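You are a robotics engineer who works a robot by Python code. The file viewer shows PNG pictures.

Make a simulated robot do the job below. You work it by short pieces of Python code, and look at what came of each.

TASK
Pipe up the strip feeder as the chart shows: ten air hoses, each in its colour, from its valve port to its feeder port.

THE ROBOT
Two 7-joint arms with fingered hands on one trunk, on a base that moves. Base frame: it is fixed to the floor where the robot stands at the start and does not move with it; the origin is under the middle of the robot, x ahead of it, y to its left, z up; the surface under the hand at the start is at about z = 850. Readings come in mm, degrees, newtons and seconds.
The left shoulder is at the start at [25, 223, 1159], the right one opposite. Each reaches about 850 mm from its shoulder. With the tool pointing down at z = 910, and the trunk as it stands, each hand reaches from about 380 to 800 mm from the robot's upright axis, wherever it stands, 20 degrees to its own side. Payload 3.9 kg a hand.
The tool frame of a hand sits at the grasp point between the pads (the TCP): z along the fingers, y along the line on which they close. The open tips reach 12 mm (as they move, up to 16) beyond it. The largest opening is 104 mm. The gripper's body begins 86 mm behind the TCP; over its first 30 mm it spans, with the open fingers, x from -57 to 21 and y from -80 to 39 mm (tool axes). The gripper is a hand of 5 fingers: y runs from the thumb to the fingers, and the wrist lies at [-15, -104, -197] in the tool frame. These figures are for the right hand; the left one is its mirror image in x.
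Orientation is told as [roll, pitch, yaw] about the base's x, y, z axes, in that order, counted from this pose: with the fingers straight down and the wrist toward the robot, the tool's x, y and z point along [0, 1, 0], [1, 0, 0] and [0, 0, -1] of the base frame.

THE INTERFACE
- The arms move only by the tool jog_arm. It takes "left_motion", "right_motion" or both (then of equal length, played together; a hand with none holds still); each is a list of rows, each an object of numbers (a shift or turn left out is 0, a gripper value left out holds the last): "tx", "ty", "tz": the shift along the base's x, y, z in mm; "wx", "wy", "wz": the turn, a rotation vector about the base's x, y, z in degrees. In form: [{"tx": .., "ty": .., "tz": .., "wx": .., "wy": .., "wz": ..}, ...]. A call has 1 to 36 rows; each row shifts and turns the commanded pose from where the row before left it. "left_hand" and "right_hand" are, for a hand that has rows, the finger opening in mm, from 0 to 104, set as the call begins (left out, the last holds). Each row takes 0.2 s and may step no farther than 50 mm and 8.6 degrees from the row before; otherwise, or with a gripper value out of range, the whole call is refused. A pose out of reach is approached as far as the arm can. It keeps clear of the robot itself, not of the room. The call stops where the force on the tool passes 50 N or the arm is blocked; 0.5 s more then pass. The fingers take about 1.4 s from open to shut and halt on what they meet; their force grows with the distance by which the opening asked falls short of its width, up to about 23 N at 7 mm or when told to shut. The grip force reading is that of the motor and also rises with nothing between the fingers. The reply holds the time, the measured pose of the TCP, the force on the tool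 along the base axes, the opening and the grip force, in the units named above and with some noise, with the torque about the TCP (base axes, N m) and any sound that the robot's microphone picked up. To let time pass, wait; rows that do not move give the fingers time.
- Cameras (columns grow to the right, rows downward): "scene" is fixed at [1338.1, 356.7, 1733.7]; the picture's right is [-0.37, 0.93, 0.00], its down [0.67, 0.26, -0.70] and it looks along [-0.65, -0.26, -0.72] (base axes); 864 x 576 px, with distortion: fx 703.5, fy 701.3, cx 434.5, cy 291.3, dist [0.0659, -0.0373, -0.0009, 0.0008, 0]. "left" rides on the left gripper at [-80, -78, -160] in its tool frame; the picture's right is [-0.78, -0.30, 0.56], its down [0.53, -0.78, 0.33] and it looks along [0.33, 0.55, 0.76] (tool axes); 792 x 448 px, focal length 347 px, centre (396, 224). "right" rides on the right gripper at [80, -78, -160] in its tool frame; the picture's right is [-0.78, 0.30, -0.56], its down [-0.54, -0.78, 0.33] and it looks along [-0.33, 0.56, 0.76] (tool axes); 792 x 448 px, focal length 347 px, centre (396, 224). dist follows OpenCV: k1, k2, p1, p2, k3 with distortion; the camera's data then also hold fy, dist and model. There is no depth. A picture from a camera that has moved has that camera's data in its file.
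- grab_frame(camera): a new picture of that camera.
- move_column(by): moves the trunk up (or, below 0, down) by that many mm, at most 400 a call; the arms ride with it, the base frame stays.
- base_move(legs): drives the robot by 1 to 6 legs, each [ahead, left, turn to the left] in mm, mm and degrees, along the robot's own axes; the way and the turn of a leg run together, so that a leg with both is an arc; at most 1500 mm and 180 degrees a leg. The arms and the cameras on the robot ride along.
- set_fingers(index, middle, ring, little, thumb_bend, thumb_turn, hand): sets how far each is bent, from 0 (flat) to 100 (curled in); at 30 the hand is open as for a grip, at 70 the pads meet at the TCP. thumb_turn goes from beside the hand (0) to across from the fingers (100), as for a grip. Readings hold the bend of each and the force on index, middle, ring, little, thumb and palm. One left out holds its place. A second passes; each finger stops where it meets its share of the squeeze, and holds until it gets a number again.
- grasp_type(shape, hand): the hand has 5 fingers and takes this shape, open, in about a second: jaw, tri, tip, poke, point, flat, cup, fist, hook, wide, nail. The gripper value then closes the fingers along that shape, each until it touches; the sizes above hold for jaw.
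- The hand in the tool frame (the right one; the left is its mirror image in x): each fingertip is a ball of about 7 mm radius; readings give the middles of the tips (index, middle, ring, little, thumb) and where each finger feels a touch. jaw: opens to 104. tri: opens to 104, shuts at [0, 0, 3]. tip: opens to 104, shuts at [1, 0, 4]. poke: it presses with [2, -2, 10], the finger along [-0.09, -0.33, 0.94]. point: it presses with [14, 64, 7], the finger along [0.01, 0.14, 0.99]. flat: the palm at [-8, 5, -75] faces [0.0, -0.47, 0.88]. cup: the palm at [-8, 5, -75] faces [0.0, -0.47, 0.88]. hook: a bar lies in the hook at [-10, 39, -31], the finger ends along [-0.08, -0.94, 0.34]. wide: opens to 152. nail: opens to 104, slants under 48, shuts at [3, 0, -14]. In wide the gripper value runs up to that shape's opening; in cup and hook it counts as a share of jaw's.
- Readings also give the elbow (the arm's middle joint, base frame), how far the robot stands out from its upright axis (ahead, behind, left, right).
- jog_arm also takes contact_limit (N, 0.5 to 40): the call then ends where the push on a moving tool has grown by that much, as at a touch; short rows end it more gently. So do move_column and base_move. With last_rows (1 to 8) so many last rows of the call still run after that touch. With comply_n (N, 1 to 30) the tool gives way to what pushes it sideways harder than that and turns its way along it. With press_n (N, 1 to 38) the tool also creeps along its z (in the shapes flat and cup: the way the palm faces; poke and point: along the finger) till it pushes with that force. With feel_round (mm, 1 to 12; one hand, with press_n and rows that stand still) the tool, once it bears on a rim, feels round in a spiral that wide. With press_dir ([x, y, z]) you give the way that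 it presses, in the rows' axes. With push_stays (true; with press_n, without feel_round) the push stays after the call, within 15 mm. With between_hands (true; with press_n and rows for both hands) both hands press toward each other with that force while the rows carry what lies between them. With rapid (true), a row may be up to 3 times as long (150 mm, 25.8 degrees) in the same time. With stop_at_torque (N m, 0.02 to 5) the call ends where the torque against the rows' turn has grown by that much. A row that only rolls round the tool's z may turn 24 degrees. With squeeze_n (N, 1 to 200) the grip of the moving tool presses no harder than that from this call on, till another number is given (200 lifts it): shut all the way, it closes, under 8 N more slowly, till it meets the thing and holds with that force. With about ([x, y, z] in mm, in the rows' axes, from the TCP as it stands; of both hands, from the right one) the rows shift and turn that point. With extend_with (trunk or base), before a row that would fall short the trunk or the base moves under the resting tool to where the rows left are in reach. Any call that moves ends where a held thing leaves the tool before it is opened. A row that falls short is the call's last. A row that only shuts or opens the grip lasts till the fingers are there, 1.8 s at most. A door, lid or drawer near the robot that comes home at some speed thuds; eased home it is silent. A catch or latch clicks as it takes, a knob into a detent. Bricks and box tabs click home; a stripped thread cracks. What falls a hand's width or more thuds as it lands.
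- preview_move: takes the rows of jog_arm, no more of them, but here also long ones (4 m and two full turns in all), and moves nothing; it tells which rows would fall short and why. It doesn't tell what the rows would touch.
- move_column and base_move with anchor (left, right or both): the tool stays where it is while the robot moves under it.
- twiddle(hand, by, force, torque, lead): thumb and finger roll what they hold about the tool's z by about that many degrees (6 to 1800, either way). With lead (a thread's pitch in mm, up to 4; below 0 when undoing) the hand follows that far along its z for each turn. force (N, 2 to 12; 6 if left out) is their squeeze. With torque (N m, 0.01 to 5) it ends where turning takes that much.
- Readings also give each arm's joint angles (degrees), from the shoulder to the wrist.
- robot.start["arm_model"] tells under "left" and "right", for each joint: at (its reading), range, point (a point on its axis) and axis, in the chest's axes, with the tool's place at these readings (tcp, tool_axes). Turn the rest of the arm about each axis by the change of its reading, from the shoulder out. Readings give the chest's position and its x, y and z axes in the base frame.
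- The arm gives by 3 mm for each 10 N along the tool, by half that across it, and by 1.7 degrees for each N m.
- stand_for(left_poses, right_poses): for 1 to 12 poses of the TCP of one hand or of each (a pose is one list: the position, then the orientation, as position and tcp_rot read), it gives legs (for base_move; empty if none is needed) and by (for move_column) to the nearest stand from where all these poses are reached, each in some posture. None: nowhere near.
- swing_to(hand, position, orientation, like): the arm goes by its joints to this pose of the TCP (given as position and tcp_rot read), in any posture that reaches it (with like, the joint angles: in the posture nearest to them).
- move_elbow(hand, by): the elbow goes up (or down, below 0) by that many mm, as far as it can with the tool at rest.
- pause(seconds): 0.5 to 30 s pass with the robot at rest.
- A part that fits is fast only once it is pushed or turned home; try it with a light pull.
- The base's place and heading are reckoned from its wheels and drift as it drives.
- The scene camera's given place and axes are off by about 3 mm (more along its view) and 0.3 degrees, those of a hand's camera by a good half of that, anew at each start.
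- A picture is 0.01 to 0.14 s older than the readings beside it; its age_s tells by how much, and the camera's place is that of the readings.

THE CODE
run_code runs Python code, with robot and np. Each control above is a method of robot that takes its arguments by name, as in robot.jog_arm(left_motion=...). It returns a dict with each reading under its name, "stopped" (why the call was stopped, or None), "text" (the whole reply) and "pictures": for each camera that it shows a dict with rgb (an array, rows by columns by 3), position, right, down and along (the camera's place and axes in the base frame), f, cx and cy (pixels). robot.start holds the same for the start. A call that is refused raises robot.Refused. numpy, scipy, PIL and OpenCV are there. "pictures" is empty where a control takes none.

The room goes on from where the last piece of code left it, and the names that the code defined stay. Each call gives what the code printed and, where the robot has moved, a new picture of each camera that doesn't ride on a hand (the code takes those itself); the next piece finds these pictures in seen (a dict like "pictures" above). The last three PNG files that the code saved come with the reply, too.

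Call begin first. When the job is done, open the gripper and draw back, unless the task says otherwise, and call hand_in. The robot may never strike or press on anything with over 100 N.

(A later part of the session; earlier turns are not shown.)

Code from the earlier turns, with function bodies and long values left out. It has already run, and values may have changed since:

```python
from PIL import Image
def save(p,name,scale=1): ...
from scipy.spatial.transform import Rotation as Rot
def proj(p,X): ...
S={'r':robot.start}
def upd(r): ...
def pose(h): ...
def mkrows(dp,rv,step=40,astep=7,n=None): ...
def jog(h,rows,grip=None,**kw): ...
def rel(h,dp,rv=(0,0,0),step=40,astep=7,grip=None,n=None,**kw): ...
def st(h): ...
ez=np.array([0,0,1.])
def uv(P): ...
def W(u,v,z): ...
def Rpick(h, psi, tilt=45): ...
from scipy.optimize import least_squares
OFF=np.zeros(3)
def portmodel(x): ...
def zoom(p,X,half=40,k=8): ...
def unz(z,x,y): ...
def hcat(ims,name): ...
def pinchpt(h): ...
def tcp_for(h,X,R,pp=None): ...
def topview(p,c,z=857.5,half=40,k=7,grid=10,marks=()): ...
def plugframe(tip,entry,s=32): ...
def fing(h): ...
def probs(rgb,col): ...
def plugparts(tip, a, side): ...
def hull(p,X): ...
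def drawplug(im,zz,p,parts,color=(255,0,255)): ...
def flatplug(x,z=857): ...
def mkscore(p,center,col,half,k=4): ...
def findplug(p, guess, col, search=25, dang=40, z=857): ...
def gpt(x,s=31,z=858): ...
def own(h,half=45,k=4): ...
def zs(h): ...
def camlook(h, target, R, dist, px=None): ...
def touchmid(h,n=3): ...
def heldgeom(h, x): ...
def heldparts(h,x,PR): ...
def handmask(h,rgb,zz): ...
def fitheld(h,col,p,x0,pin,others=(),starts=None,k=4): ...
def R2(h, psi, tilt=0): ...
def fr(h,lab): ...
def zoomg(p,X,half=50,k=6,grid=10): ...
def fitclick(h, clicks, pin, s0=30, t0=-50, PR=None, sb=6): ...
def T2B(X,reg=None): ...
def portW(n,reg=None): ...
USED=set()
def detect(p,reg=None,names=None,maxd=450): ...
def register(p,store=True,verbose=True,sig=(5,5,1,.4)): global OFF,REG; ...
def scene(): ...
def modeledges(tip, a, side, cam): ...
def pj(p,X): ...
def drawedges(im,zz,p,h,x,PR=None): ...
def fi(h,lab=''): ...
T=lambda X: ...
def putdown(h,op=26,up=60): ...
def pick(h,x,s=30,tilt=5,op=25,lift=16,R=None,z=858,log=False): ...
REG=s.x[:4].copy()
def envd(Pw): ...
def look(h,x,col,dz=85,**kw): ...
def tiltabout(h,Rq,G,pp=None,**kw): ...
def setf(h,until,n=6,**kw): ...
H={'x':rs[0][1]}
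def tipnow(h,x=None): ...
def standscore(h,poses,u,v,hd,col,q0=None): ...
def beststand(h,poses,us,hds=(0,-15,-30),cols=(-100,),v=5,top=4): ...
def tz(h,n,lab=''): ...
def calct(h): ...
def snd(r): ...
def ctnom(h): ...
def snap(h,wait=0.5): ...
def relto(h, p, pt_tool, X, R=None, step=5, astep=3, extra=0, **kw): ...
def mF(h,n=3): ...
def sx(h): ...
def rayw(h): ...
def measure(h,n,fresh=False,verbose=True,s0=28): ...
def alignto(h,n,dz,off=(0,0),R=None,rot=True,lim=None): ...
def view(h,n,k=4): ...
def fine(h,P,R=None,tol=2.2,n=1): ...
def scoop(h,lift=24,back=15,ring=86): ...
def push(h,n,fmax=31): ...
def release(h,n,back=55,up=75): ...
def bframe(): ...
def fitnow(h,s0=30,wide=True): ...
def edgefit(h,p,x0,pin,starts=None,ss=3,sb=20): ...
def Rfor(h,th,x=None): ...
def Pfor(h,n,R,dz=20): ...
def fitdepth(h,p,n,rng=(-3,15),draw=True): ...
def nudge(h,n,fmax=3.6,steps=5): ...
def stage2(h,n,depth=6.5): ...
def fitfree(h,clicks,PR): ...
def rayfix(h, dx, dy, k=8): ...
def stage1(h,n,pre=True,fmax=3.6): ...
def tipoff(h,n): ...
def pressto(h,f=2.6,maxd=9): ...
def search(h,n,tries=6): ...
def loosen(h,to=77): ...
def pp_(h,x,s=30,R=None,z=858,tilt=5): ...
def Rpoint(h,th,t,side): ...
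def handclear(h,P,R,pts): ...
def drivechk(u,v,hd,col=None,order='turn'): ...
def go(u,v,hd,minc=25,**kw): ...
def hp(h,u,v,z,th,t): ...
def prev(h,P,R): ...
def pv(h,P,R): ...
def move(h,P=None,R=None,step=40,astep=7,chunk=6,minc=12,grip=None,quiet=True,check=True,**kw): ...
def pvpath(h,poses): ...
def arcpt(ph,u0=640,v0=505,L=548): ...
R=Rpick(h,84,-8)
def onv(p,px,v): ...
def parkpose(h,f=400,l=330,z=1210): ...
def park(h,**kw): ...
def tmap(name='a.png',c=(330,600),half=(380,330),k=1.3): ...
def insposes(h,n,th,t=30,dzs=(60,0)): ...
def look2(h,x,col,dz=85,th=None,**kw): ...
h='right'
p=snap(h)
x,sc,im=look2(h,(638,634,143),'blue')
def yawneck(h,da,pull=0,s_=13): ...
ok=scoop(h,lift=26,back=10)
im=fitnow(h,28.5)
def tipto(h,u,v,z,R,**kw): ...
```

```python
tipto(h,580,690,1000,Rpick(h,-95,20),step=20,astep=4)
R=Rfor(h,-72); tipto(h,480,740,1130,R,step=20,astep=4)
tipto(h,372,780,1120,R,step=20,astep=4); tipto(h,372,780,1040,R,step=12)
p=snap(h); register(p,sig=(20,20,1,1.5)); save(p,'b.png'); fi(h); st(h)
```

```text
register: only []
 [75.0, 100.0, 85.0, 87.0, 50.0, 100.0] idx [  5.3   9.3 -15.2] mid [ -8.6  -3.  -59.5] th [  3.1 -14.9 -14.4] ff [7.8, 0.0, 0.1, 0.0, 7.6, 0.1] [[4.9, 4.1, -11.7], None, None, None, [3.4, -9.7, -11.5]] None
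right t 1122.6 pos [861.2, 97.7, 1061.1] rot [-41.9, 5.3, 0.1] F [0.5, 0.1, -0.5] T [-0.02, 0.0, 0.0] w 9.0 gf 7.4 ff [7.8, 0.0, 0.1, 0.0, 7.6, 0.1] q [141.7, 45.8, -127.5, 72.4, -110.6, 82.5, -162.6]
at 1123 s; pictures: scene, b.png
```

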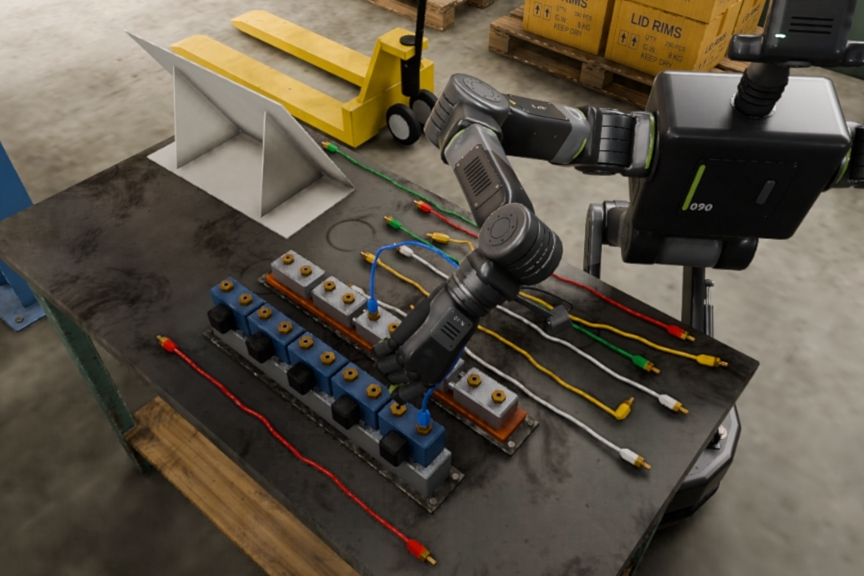

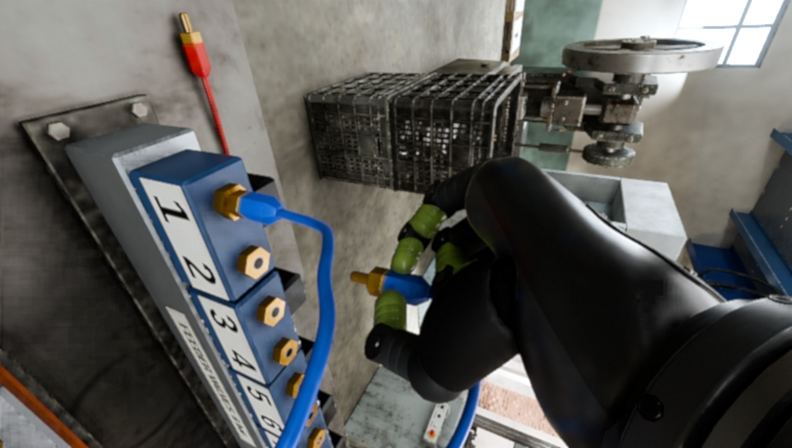

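```python
print(REG); print(proj(p,[portW(n) for n in '1234']))
```

```text
[-12.7  -1.8  -0.5  -1.1]
[[241.8 184.4]
 [263.1 246.6]
 [280.3 296.6]
 [294.4 337.7]]
at 1123 s; pictures: none, as the robot has not moved
```

```python
def reg2(p,verbose=True):
    global REG,OFF
    best=None
    for du in (0,-8,8,-16,16):
        for dv in (0,-9,9,-18,18):
            r0=REG+[du,dv,0,0]; d=detect(p,r0)
            if len(d)<2: continue
            ns=list(d); o=least_squares(lambda x:np.r_[(proj(p,[portW(n,x) for n in ns])-np.array([d[n] for n in ns])).ravel(),0.5*(x-np.r_[REG[:2],0,REG[3]])/np.array([25,25,1,1.5])],r0,loss='soft_l1',f_scale=0.5)
            good=(np.linalg.norm(o.fun[:-4].reshape(-1,2),axis=1)<1).sum(); sc=good-0.01*np.linalg.norm(o.x[:2]-REG[:2])
            if np.abs(o.x[:2]-REG[:2]).max()<22 and (best is None or sc>best[0]): best=(sc,o.x)
        if best and best[0]>3.5: break
    if best is None or best[0]<1.5: print('reg2 failed'); return None
    REG=best[1].copy(); return register(p,verbose=verbose,sig=(20,20,1,1.5))
reg2(p)
e,au,sc=measure(h,'2',True,s0=27); hcat(view(h,'2'),'a.png')
```

```text
reg [-19.3 -11.   -0.9  -1.9] ['2', '3', '4'] med res 0.12
reg [-19.1 -11.2  -0.8  -1.9] ['2', '3', '4'] med res 0.09
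pin [  3.9  -3.1 -11.7] held [  3.3  -3.8 -11.2  27.7 -42.6   2.4  35.5] score 196 tip-port [ 8.3  3.7 68.4] lean [-0.3 -3.1]
at 1126 s; pictures: scene, a.png
```

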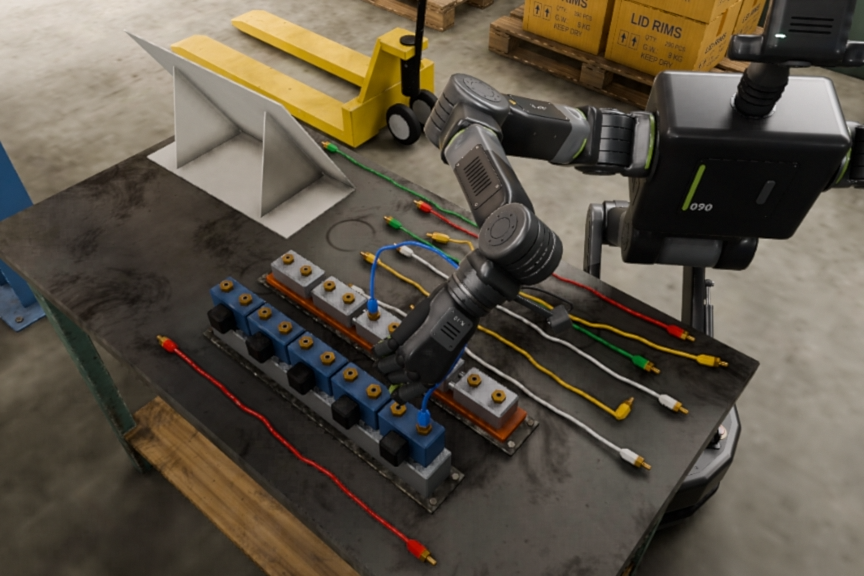

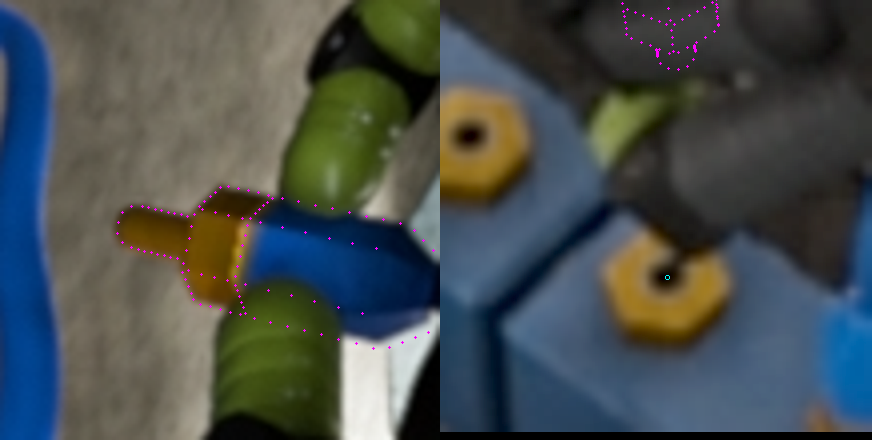

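```python
alignto(h,'2',14,lim=3); e,au,sc=measure(h,'2'); print(mF(h)); hcat(view(h,'2'),'a.png'); save(H['p'],'b.png')
```

```text
reg [-20.3 -10.3  -3.   -2. ] ['2', '4', '5'] med res 0.17
pin [  3.9  -3.1 -11.7] held [  3.3  -3.8 -11.2  27.8 -42.3   2.2  36.3] score 193 tip-port [ 1.9  0.1 15.8] lean [-0.4 -0.2]
[ 0.3  0.3 -0.5]
at 1130 s; pictures: scene, a.png, b.png
```

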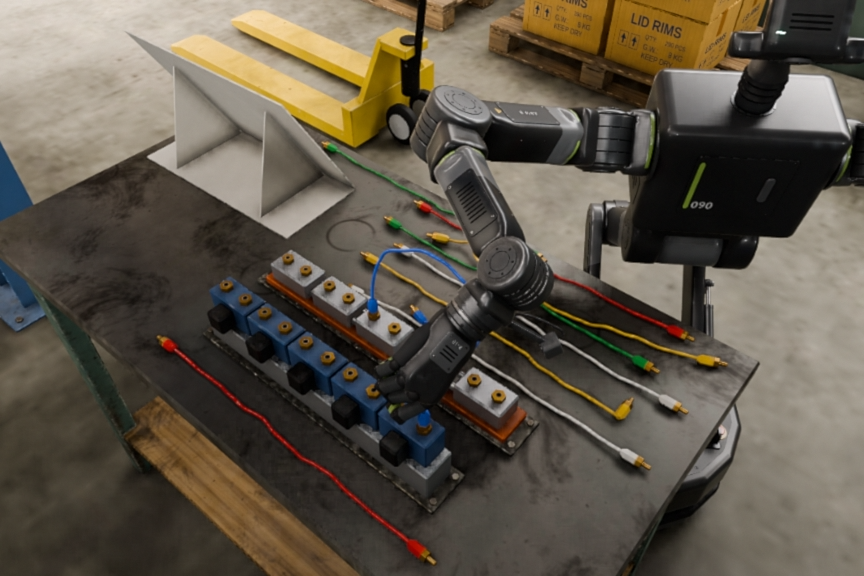

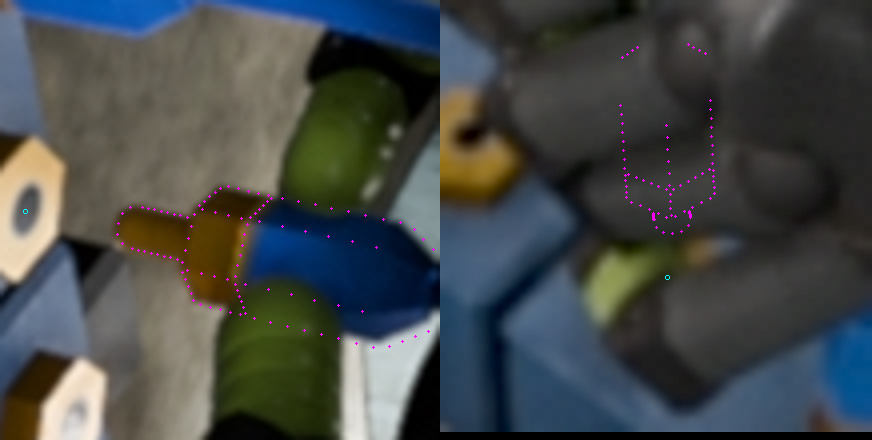

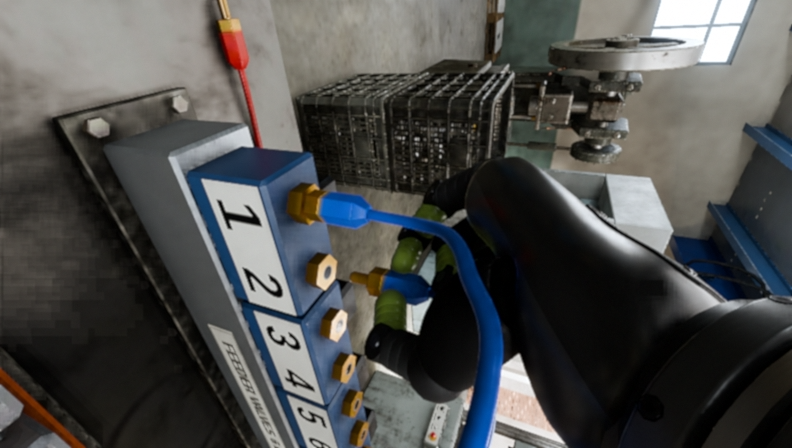

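```python
d=stage1(h,'2',pre=False); fi(h)
```

```text
reg [-20.2 -11.   -2.4  -2.1] ['2', '3', '4', '5'] med res 0.16
pin [  3.9  -3.1 -11.7] held [  3.3  -3.8 -11.2  27.7 -42.2   2.1  35.9] score 189 tip-port [-0.3 -0.5  4.6] lean [-0.2  0.1]
2 depth 3.2 lean -0.1 score 163
  nudge [0.2 0.1 4.5] 10.4 8.8
2 depth 4.5 lean -0.4 score 161
 [75.0, 100.0, 85.0, 87.0, 50.0, 100.0] idx [  5.3   9.3 -15.2] mid [ -9.5  -2.3 -59.2] th [  3.1 -14.9 -14.4] ff [10.4, 0.0, 0.0, 0.1, 8.6, 0.1] [[3.8, 4.6, -11.4], None, None, None, [3.0, -9.7, -11.9]] None
at 1137 s; pictures: scene, a.png
```

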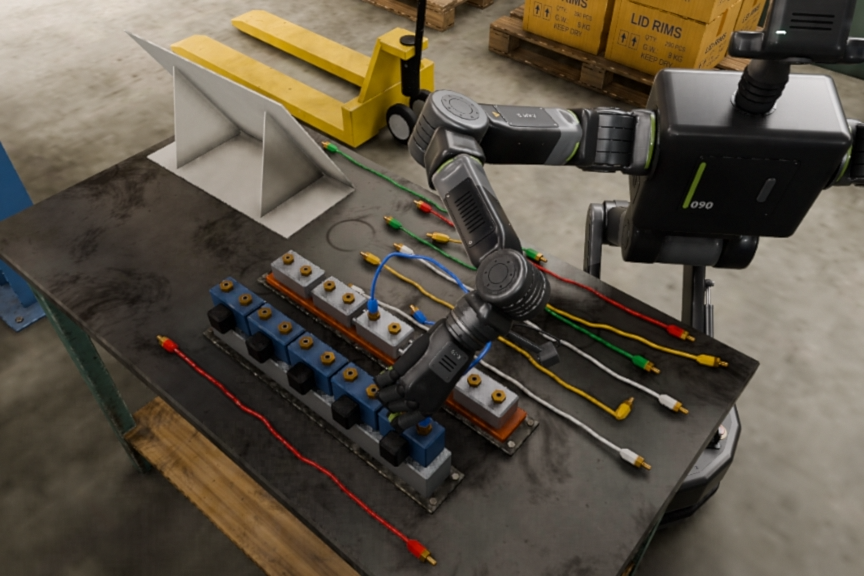

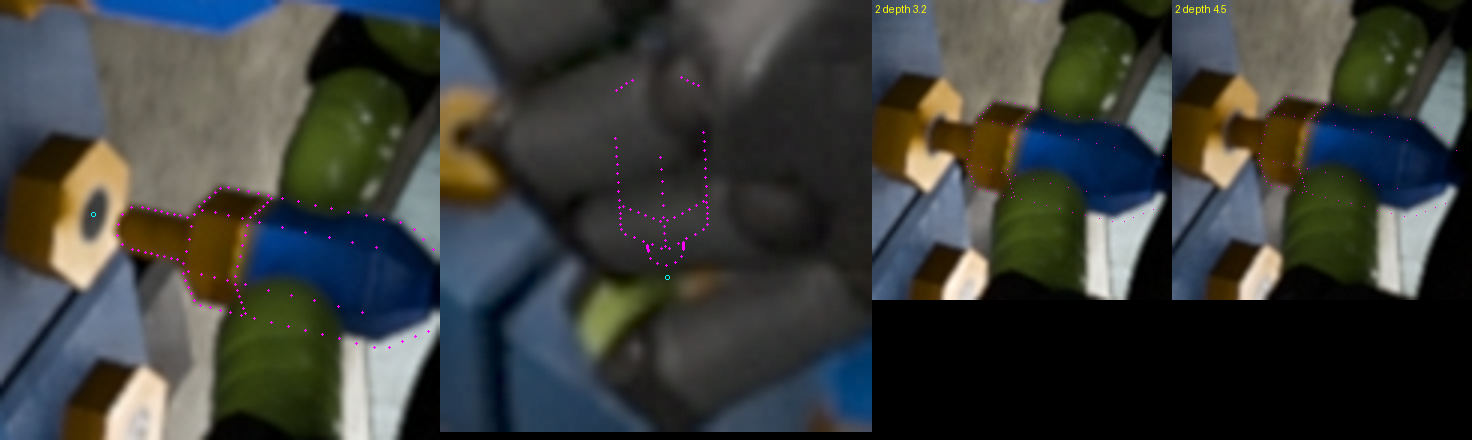

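```python
def finish(h,n,d,fmax=5.8):
    ims=[]
    if d<6: d,im=nudge(h,n,fmax=fmax,steps=3); ims.append(im)
    if d<4: hcat(ims,'a.png'); print('too shallow'); return False
    loosen(h); d2,im=stage2(h,n,d); ims.append(im)
    if d2<3 or d2>12: hcat(ims,'a.png'); print('check plug'); return False
    ok=push(h,n); p=snap(h); register(p,verbose=False); d3,im=fitdepth(h,p,n); ims.append(im); hcat(ims,'a.png'); return ok and d3>12
ok=finish(h,'2',d); print(ok)
```

```text
nudge [0.7 0.2 5.4] 10.6 8.9
  nudge [ 0.5 -0.2  4.7] 10.6 8.8
  nudge [-0.2 -0.4  6.6] 10.6 9.6
2 depth 6.6 lean -1.1 score 162
loosened [75.0, 100.0, 79.0, 80.0, 50.0, 100.0] [-26.1, -9.2, -17.2] [10.5, 0.0, 0.1, 0.0, 9.8, 0.0]
2 depth 6.3 lean 2.7 score 202
pinch error [-2.2  0.9 -1.3]
 [57.0, 100.0, 77.0, 77.0, 53.0, 98.0] idx [ 6.5 24.2  4.1] mid [ -9.5  -2.3 -59.2] th [  4.  -32.1   4. ] ff [0.0, 0.1, 0.1, 0.0, 0.1, 0.0] None None
closed [6.6 7.3 0.2] [ 3.5 -2.9  1.1] [0.0, 0.1, 0.0, 0.1, 0.0, 0.1]
no hold
2 depth 5.3 lean 3.0 score 181
False
at 1157 s; pictures: scene, a.png
```

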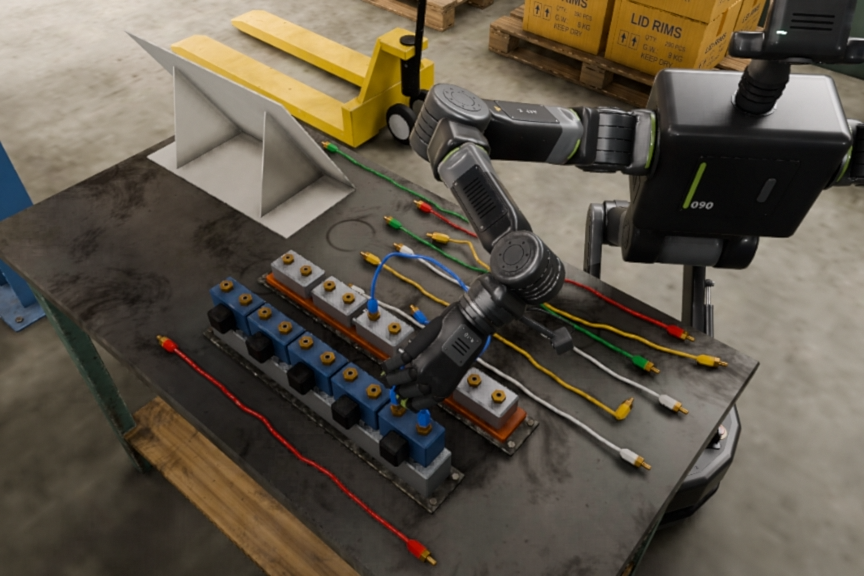

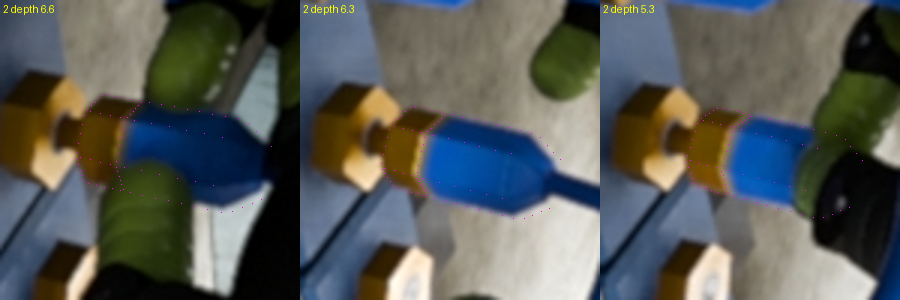

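```python
rel(h,-pose(h)[1][:,2]*2,n=1)
upd(robot.set_fingers(hand=h,index=58,thumb_bend=54,thumb_turn=98))
def aim2(h,n,adv=3.5,sh=41.5):
    p=snap(h); register(p,verbose=False); d,im=fitdepth(h,p,n); P,R=p['tool']
    e=uv(P+R@np.array([-5.2*sx(h),0,3.-adv])-portW(n))-[0,0,sh-d]; print('pinch error',e)
    if np.linalg.norm(e)>0.8 and np.linalg.norm(e)<9: jog(h,mkrows(-W(*e),(0,0,0),3)+[{}])
    return d,im
d,im=aim2(h,'2'); d,im=aim2(h,'2')
q=scene(); hcat([im,zoom(q,portW('2')+[0,0,30],30,8)[0]],'a.png')
ok=push(h,'2'); p=snap(h); register(p,verbose=False); d3,im=fitdepth(h,p,'2'); im.save('b.png')
```

```text
2 depth 6.2 lean 0.8 score 202
pinch error [ 4.4 -1.3  4.2]
2 depth 6.3 lean 1.2 score 197
pinch error [-1.1  0.2  0.2]
closed [ 7.5 16.6  3.1] [ 1.3 -4.9  2.4] [11.2, 0.0, 0.1, 0.0, 13.7, 0.0]
['heard: snap']
push 9/1 12/1 16/1 18/1 20/2 18/2 dz -7.8 True
register: only ['3']
2 depth 13.7 lean -1.3 score 187
at 1175 s; pictures: scene, a.png, b.png
```

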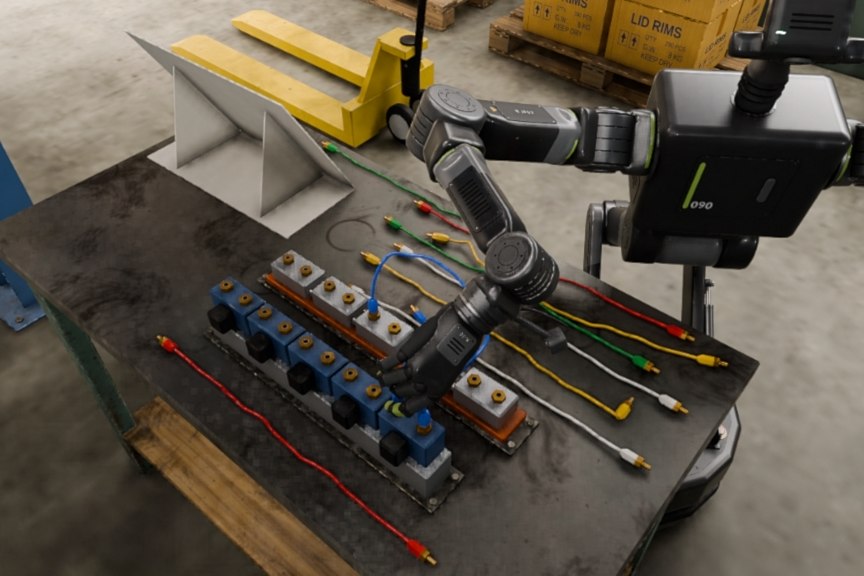

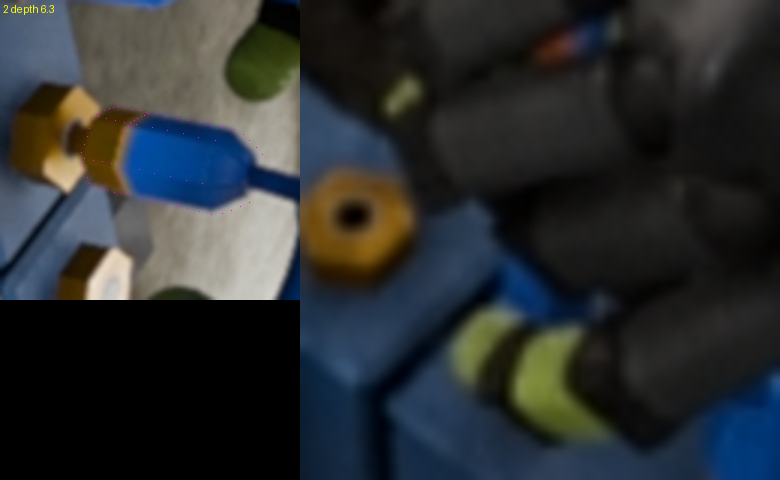

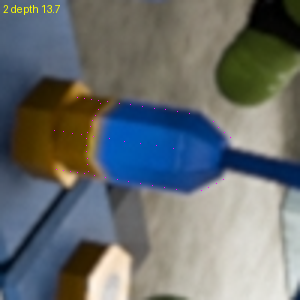

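```python
def release(h,back=70,up=70):
    rel(h,(0,0,10),step=5); setf(h,lambda f:f[2][1]>22,ring=50,little=50)
    P,R=pose(h); a=R[:,2].copy(); a[2]=0; a/=np.linalg.norm(a)
    r=rel(h,-a*back*0.6+[0,0,35],step=10,contact_limit=4)
    if not r['stopped']: r=rel(h,-a*back*0.4+[0,0,up],step=10,contact_limit=4)
release(h); q0=scene()
P,R=pose(h); move(h,P+W(40,-60,60),R); save(snap(h),'b.png')
upd(robot.grasp_type(shape='nail',hand=h)); park(h); q=tmap(c=(330,600),half=(330,260),k=1.6)
```

```text
at 1190 s; pictures: scene, b.png, a.png
```

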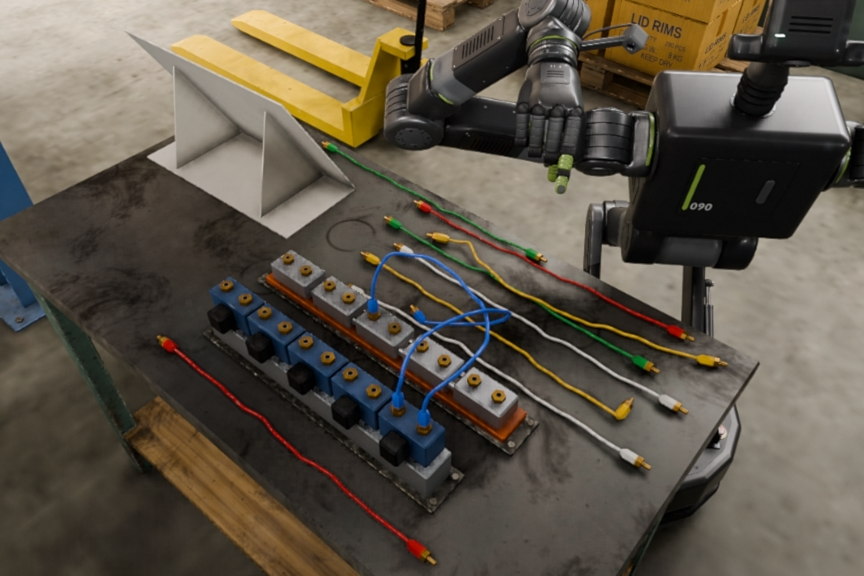

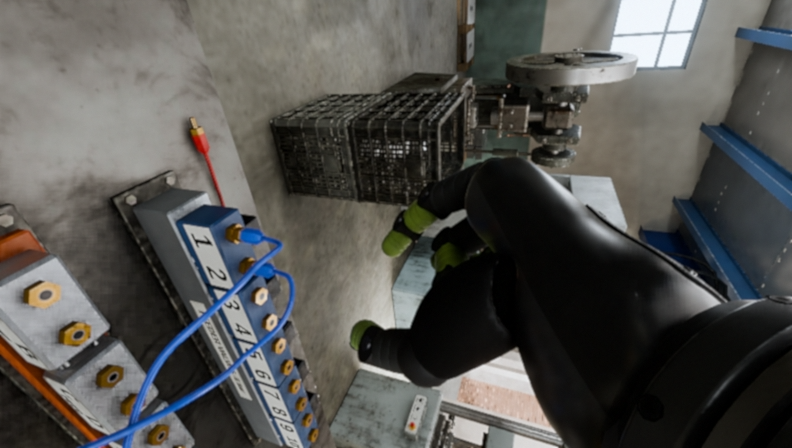

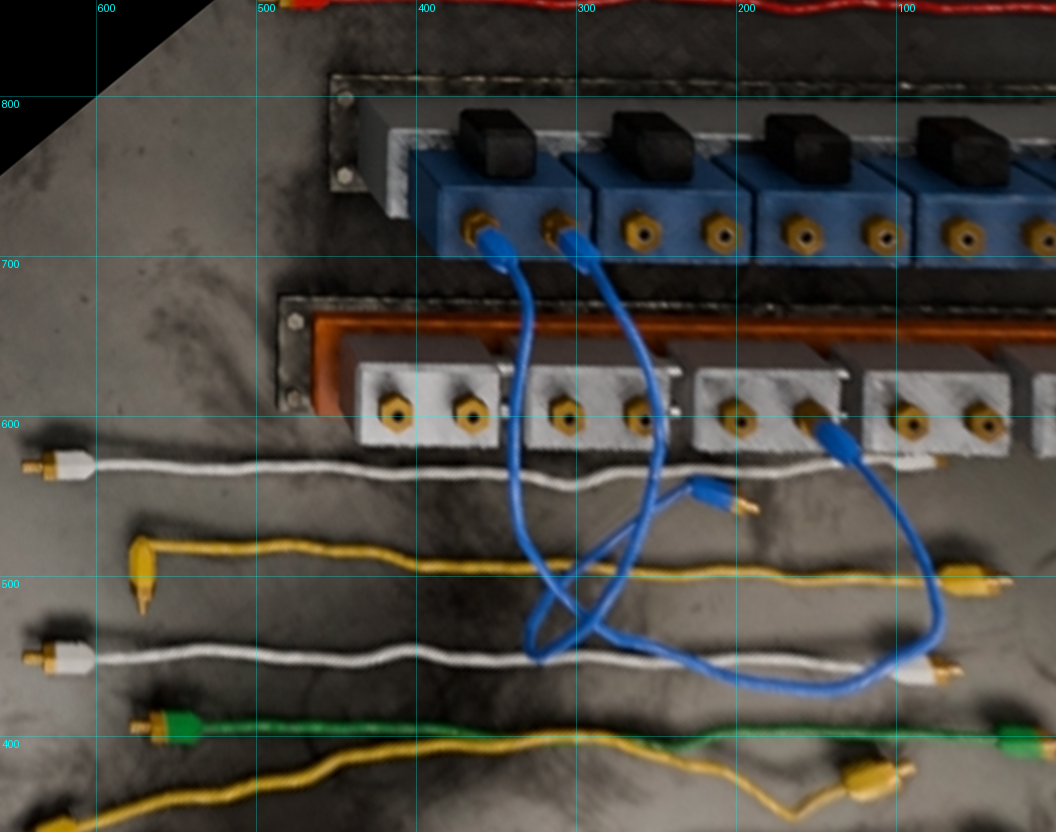

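```python
hb=Image.open('b.png'); i1=hb.crop((80,340,200,448)).resize((480,432),Image.BICUBIC)
q['rgb']=np.mean([scene()['rgb'].astype(float) for i in range(3)],0).astype(np.uint8)
hcat([i1,zoom(q,(465,315),55,5)[0]],'a.png')
```

```text
at 1192 s; pictures: a.png
```

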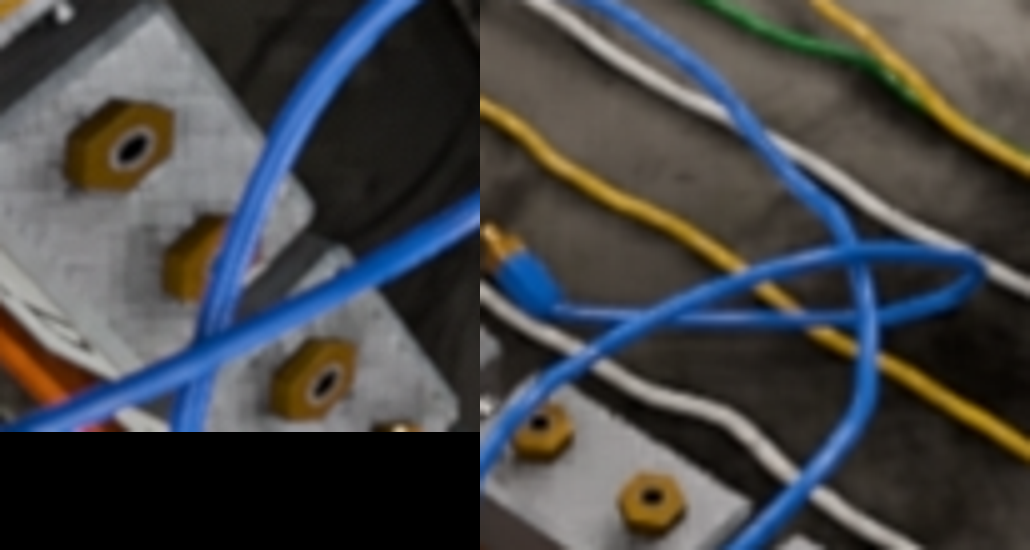

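```python
h='left'
poses=[hp(h,215,555,950,70,0),hp(h,215,555,858,70,5)]+insposes(h,'E',60,35)
b=beststand(h,poses,(0,100,200,300),hds=(0,-15,-30),v=5,top=4)
go(b[1],5,b[2])
move(h,*hp(h,190,470,1120,75,0)); move(h,*hp(h,190,480,1000,75,0))
p=snap(h); reg2(p); save(p,'b.png'); pL=p
x,sc,im=findplug(p,(187,543,-110),'blue',search=30); print(x,sc); im.save('a.png')
```

```text
(np.float64(34.1), 0, 0, -100, array([100.,  44., -81.,  99.,  48., -76.,  15.]))
(np.float64(33.1), 100, 0, -100, array([105.,  30., -87.,  95.,  48., -80.,  25.]))
(np.float64(31.9), 200, 0, -100, array([108.,  14., -91.,  85.,  49., -82.,  32.]))
(np.float64(26.0), 300, -15, -100, array([112.,  18., -97.,  86.,  53., -88.,  42.]))
drive clearance (86, 'left', 'tcp', 'press') (43, 'right', 'elbow', 'chart')
base u,v [470.7   8.1] head -18.0
base u,v [14.4  6.4] head -18.2
reg [-19.6  -3.    1.4  -1.8] ['3', '4', '5', '6', '7', '8', 'G', 'H', 'J', 'K'] med res 0.07
[ 188.3  553.3 -106.8] 346.69685513578406
at 1204 s; pictures: scene, b.png, a.png
```

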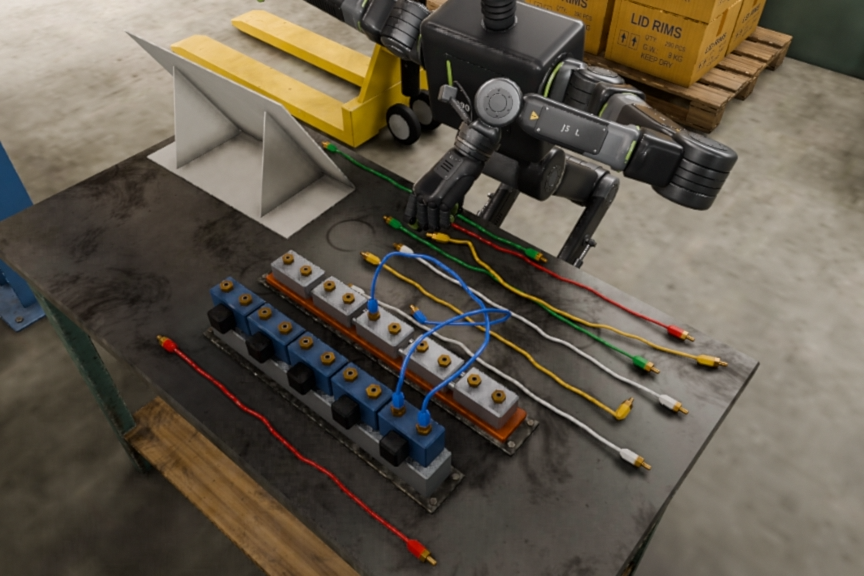

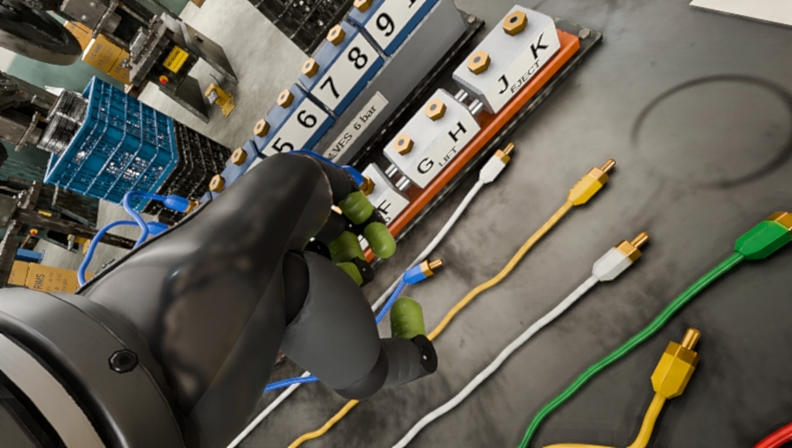

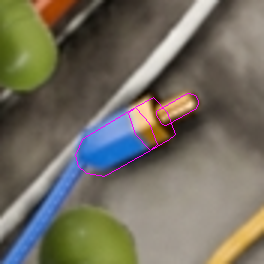

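```python
move(h,*hp(h,200,520,925,74,0),step=15); p=snap(h)
x,sc,im=findplug(p,x,'blue',search=15,dang=20); print(x,sc)
tv=topview(p,(210,555),854,50,4,grid=10,marks=[uv(gpt(x,0))[:2],uv(gpt(x,26))[:2]]); hcat([im,tv],'a.png'); save(p,'b.png')
```

```text
[ 188.   552.1 -106.8] 355.3683660187533
at 1208 s; pictures: scene, a.png, b.png
```

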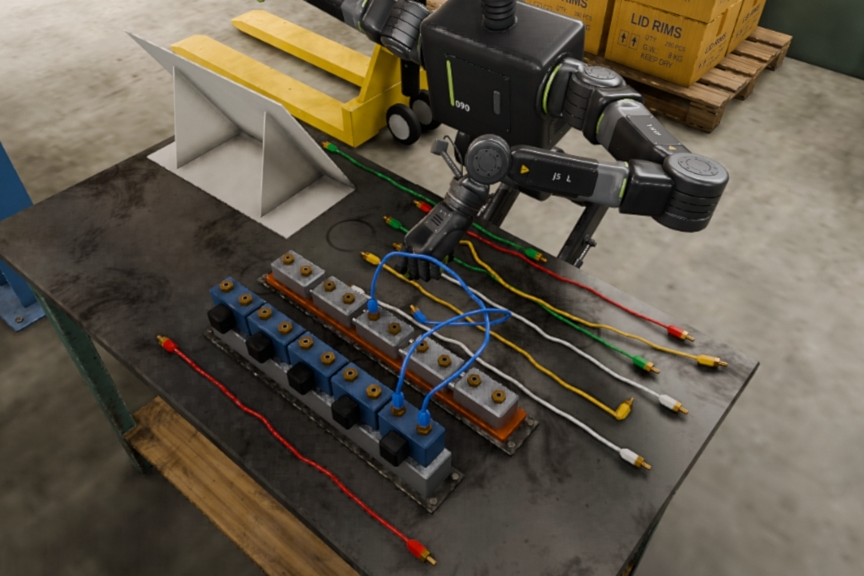

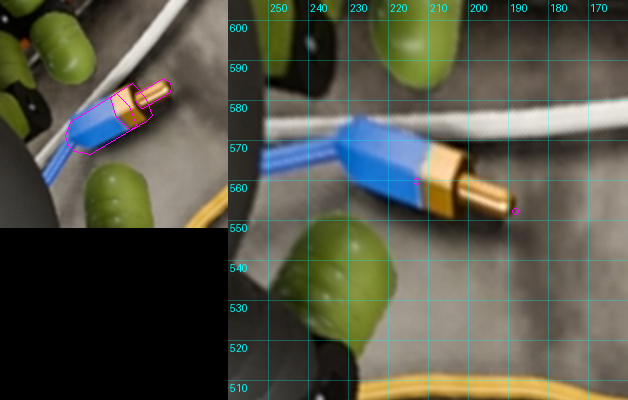

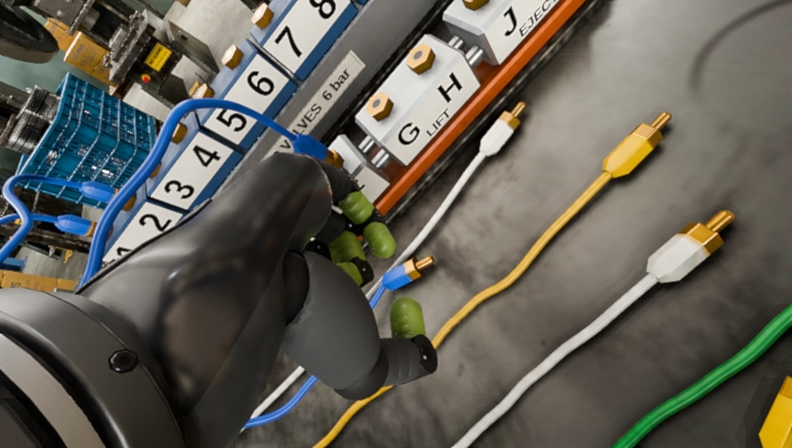

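```python
def dragpinch(h,G,th,t,op,path,z=857,sq=6):
    R=Rpick(h,th,t); G=W(G[0],G[1],z)
    if S['r'][h+'_shape']!='nail': upd(robot.grasp_type(shape='nail',hand=h))
    jog(h,[{}]*3,grip=op,squeeze_n=200); move(h,tcp_for(h,G+[0,0,45],R),R,step=20,minc=0)
    r=rel(h,tcp_for(h,G+[0,0,3],R)-pose(h)[0],step=5,contact_limit=3)
    jog(h,[{}]*3,press_n=2,press_dir=[0,0,-1]); jog(h,[{}]*5,grip=0,press_n=2,press_dir=[0,0,-1],squeeze_n=sq); rel(h,(0,0,5),step=3); fing(h)
    for (u,v,zz,th2) in path:
        R=Rpick(h,th2,t); move(h,tcp_for(h,W(u,v,zz),R),R,step=10,astep=5,minc=0,check=False)
    jog(h,[{}]*4,grip=op+4,squeeze_n=200); rel(h,(0,0,30),step=10)
dragpinch(h,uv(gpt(x,4)),50,10,16,[(175,540,861,60),(135,540,860,85)])
move(h,*hp(h,160,520,930,85,0),step=15); p=snap(h)
x,sc,im=findplug(p,(131,540,-95),'blue',search=25,dang=40); print(x,sc)
tv=topview(p,(165,545),854,60,3,grid=20); hcat([im,tv],'a.png'); save(p,'b.png')
```

```text
idx [ -4.3   6.3 -12.7] mid [  8.   -3.6 -54.3] thumb [ -3.7  -9.7 -15.9] touch [[-0.8, 0.8, -8.7], None, None, None, [0.1, -4.4, -8.7]] ff [3.5, 0.0, 0.1, 0.1, 4.2, 0.0] w 0.2 F [0.9, 0.5, -0.5] pos [196.7 557.2 852.8]
[139.3 549.7 -83.1] 293.10914083118075
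at 1228 s; pictures: scene, a.png, b.png
```

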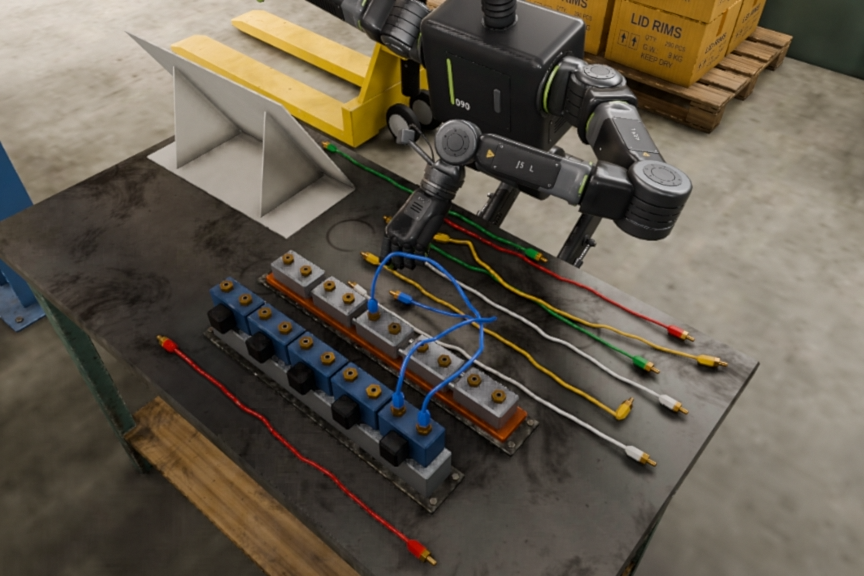

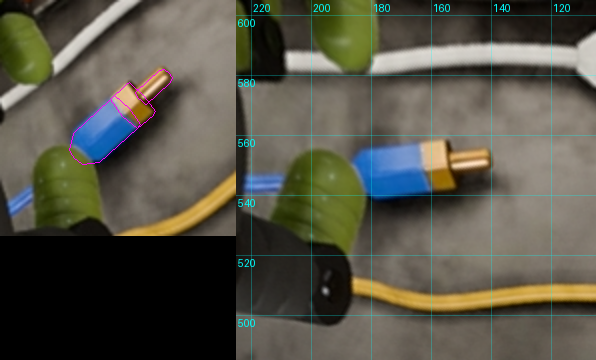

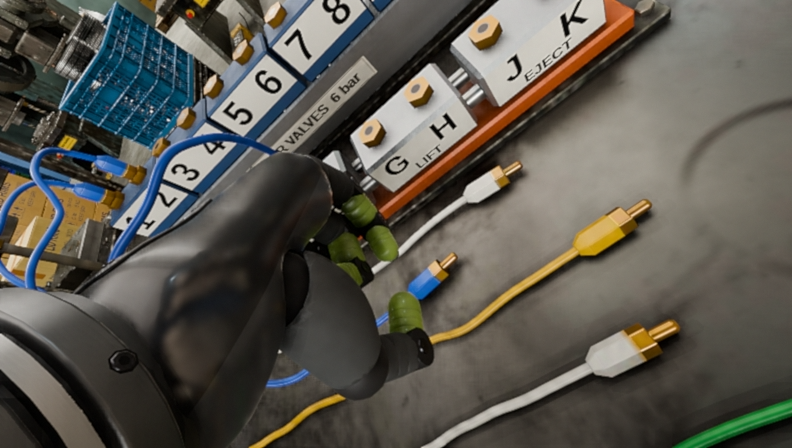

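```python
ok=pick(h,x,s=28.5,lift=12)
if ok:
    rel(h,W(-12,-22,0),(0,0,-12),step=8,astep=4)
    ok=scoop(h,lift=26,back=10); im=fitnow(h,28.5); fi(h)
    hcat([im,zoom(scene(),pose(h)[0],60,3)[0]],'a.png')
```

```text
idx [ -4.8   9.5 -14.1] mid [  8.5  -2.9 -59.1] thumb [ -3.4 -12.9 -14.7] touch [[-3.0, 5.4, -11.2], None, None, None, [-2.4, -8.6, -11.7]] ff [19.5, 0.0, 0.0, 0.1, 20.3, 0.0] w 7.5 F [-0.6, 0.6, -0.8] pos [171.5 545.4 855. ]
scooped [11.2, 0.1, 0.0, 0.0, 11.2, 0.1] [[-4.3, 4.4, -8.9], None, None, None, [-3.8, -10.6, -10.5]]
pin [-4.2 -3.2 -9.9] [(208, [-4.0, -3.0, -10.0, 28.0, -43.0, 5.0, 10.0]), (208, [-4.0, -3.0, -10.0, 28.0, -43.0, 5.0, 9.0]), (208, [-4.0, -3.0, -10.0, 28.0, -43.0, 5.0, 10.0])]
 [75.0, 100.0, 85.0, 87.0, 50.0, 100.0] idx [ -3.9   8.  -14.4] mid [  8.5  -2.9 -59.1] th [ -3.9 -15.9 -13.9] ff [11.2, 0.0, 0.1, 0.0, 11.2, 0.1] [[-4.2, 3.8, -9.8], None, None, None, [-4.3, -10.8, -11.4]] None
at 1262 s; pictures: scene, a.png
```

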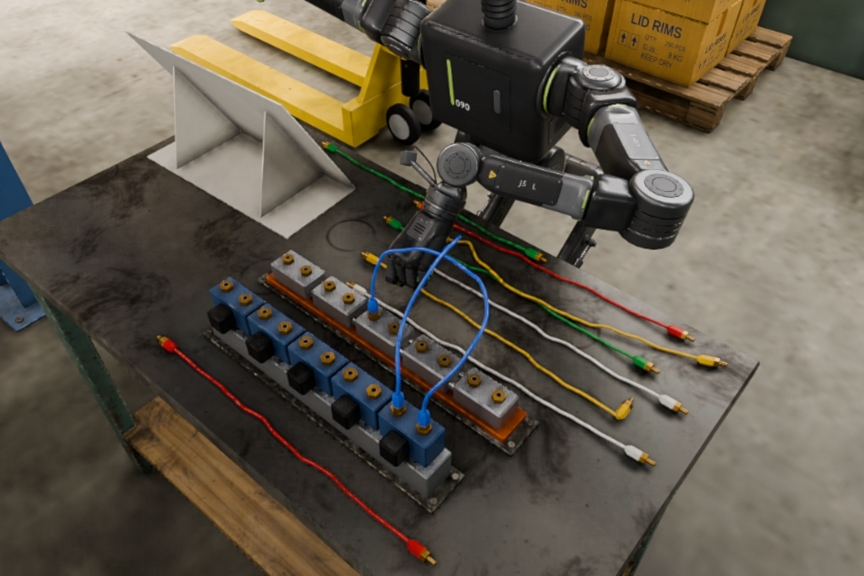

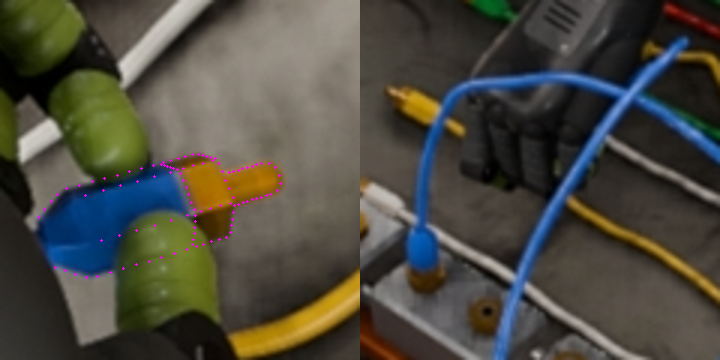

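```python
def above(h,n,R,dz,off=(0,0),**kw): return move(h,Pfor(h,n,R,dz)+W(off[0],off[1],0),R,**kw)
R=Rfor(h,62)
above(h,'E',R,35,(-10,-110),step=20,astep=4); above(h,'E',R,40,(5,-40),step=12,check=False); above(h,'E',R,35,(0,0),step=10,check=False,contact_limit=4)
p=snap(h); reg2(p); e,au,sc=measure(h,'E',True,s0=28); alignto(h,'E',14,lim=3); measure(h,'E'); hcat(view(h,'E'),'a.png'); save(H['p'],'b.png')
```

```text
reg [-20.3  -4.5  -1.2  -1.9] ['6', 'B', 'C', 'D', 'E', 'G'] med res 0.11
reg [-20.3  -4.5  -1.3  -1.9] ['6', 'C', 'D', 'E', 'G'] med res 0.16
pin [ -4.1  -3.4 -10.1] held [ -4.   -3.3 -10.1  27.9 -42.4   5.2  55.9] score 195 tip-port [ 1.2  1.1 38.7] lean [ 0. -0.]
reg [-19.8  -3.9  -1.   -1.9] ['C', 'D', 'E', 'G'] med res 0.07
pin [ -4.1  -3.4 -10.1] held [ -4.1  -3.  -10.2  27.7 -43.1   4.5   1.3] score 192 tip-port [-1.1  0.9 14.1] lean [-0.2 -1. ]
at 1283 s; pictures: scene, a.png, b.png
```

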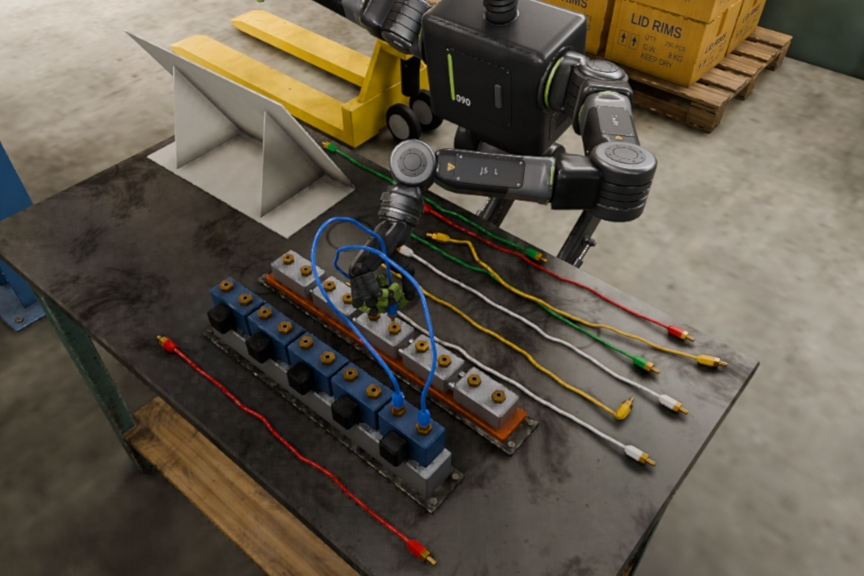

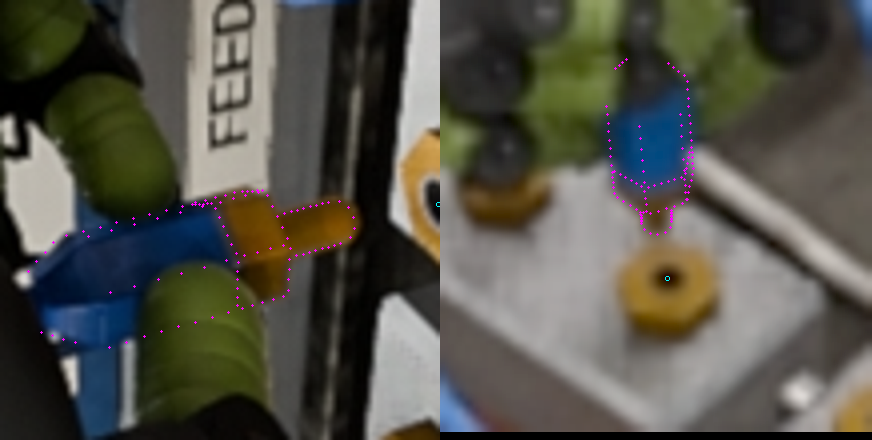

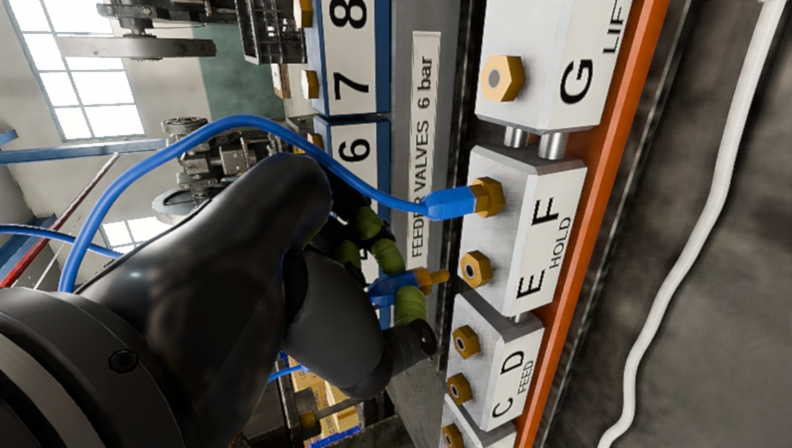

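```python
def stage2(h,n,depth=6.5,adv=2.8):
    jog(h,mkrows((0,0,2.5),(0,0,0),n=1),squeeze_n=200)
    upd(robot.set_fingers(hand=h,thumb_bend=52,thumb_turn=97))
    rel(h,(0,0,9),step=3)
    setf(h,lambda f:f[0][1]>19,n=3,index=58)
    p=snap(h); register(p,verbose=False); P,R=p['tool']; yy=R[:,1]; ax_=np.cross(yy,ez); ax_/=np.linalg.norm(ax_); Rl=Rot.from_rotvec(-ax_*np.arcsin(yy[2])).as_matrix()@R
    relto(h,p,np.array([-5.2*sx(h),0,3.-adv]),portW(n)+[0,0,41.5-depth],Rl,step=4)
    return aim2(h,n,adv)
def plugin(h,n):
    d=stage1(h,n,pre=False)
    if d<2.2: print('missed'); return False
    return finish(h,n,d)
ok=plugin(h,'E'); print(ok,USED)
```

```text
reg [-20.3  -4.6  -1.6  -1.9] ['E', 'G'] med res 0.07
pin [ -4.1  -3.4 -10.1] held [ -3.8  -3.1 -10.   27.9 -44.3   4.5   0.8] score 182 tip-port [ 0.2 -0.1  3.8] lean [-1.1 -0.6]
E depth 2.5 lean 1.5 score 162
  nudge [0.1 0.1 4. ] 11.6 11.6
E depth 3.3 lean 2.9 score 157
  nudge [-0.8 -0.4  3.9] 11.3 11.9
  nudge [ 0.  -0.4  5.9] 12.4 12.3
E depth 5.7 lean 3.1 score 150
loosened [76.0, 100.0, 80.0, 82.0, 50.0, 100.0] [25.0, -9.8, -21.9] [11.8, 0.1, 0.0, 0.1, 11.6, 0.0]
E depth 6.2 lean -3.7 score 206
pinch error [ 0.4 -0.4 -0.2]
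closed [-5.7 14.9  1.8] [-3.9 -9.3  2.9] [11.6, 0.1, 0.1, 0.0, 15.3, 0.1]
push 6/2 11/1 15/1 7/3 8/2 12/2 dz -13.3 False
E depth 8.2 lean 0.8 score 203
False {'F', '1', '2'}
at 1330 s; pictures: scene, a.png
```

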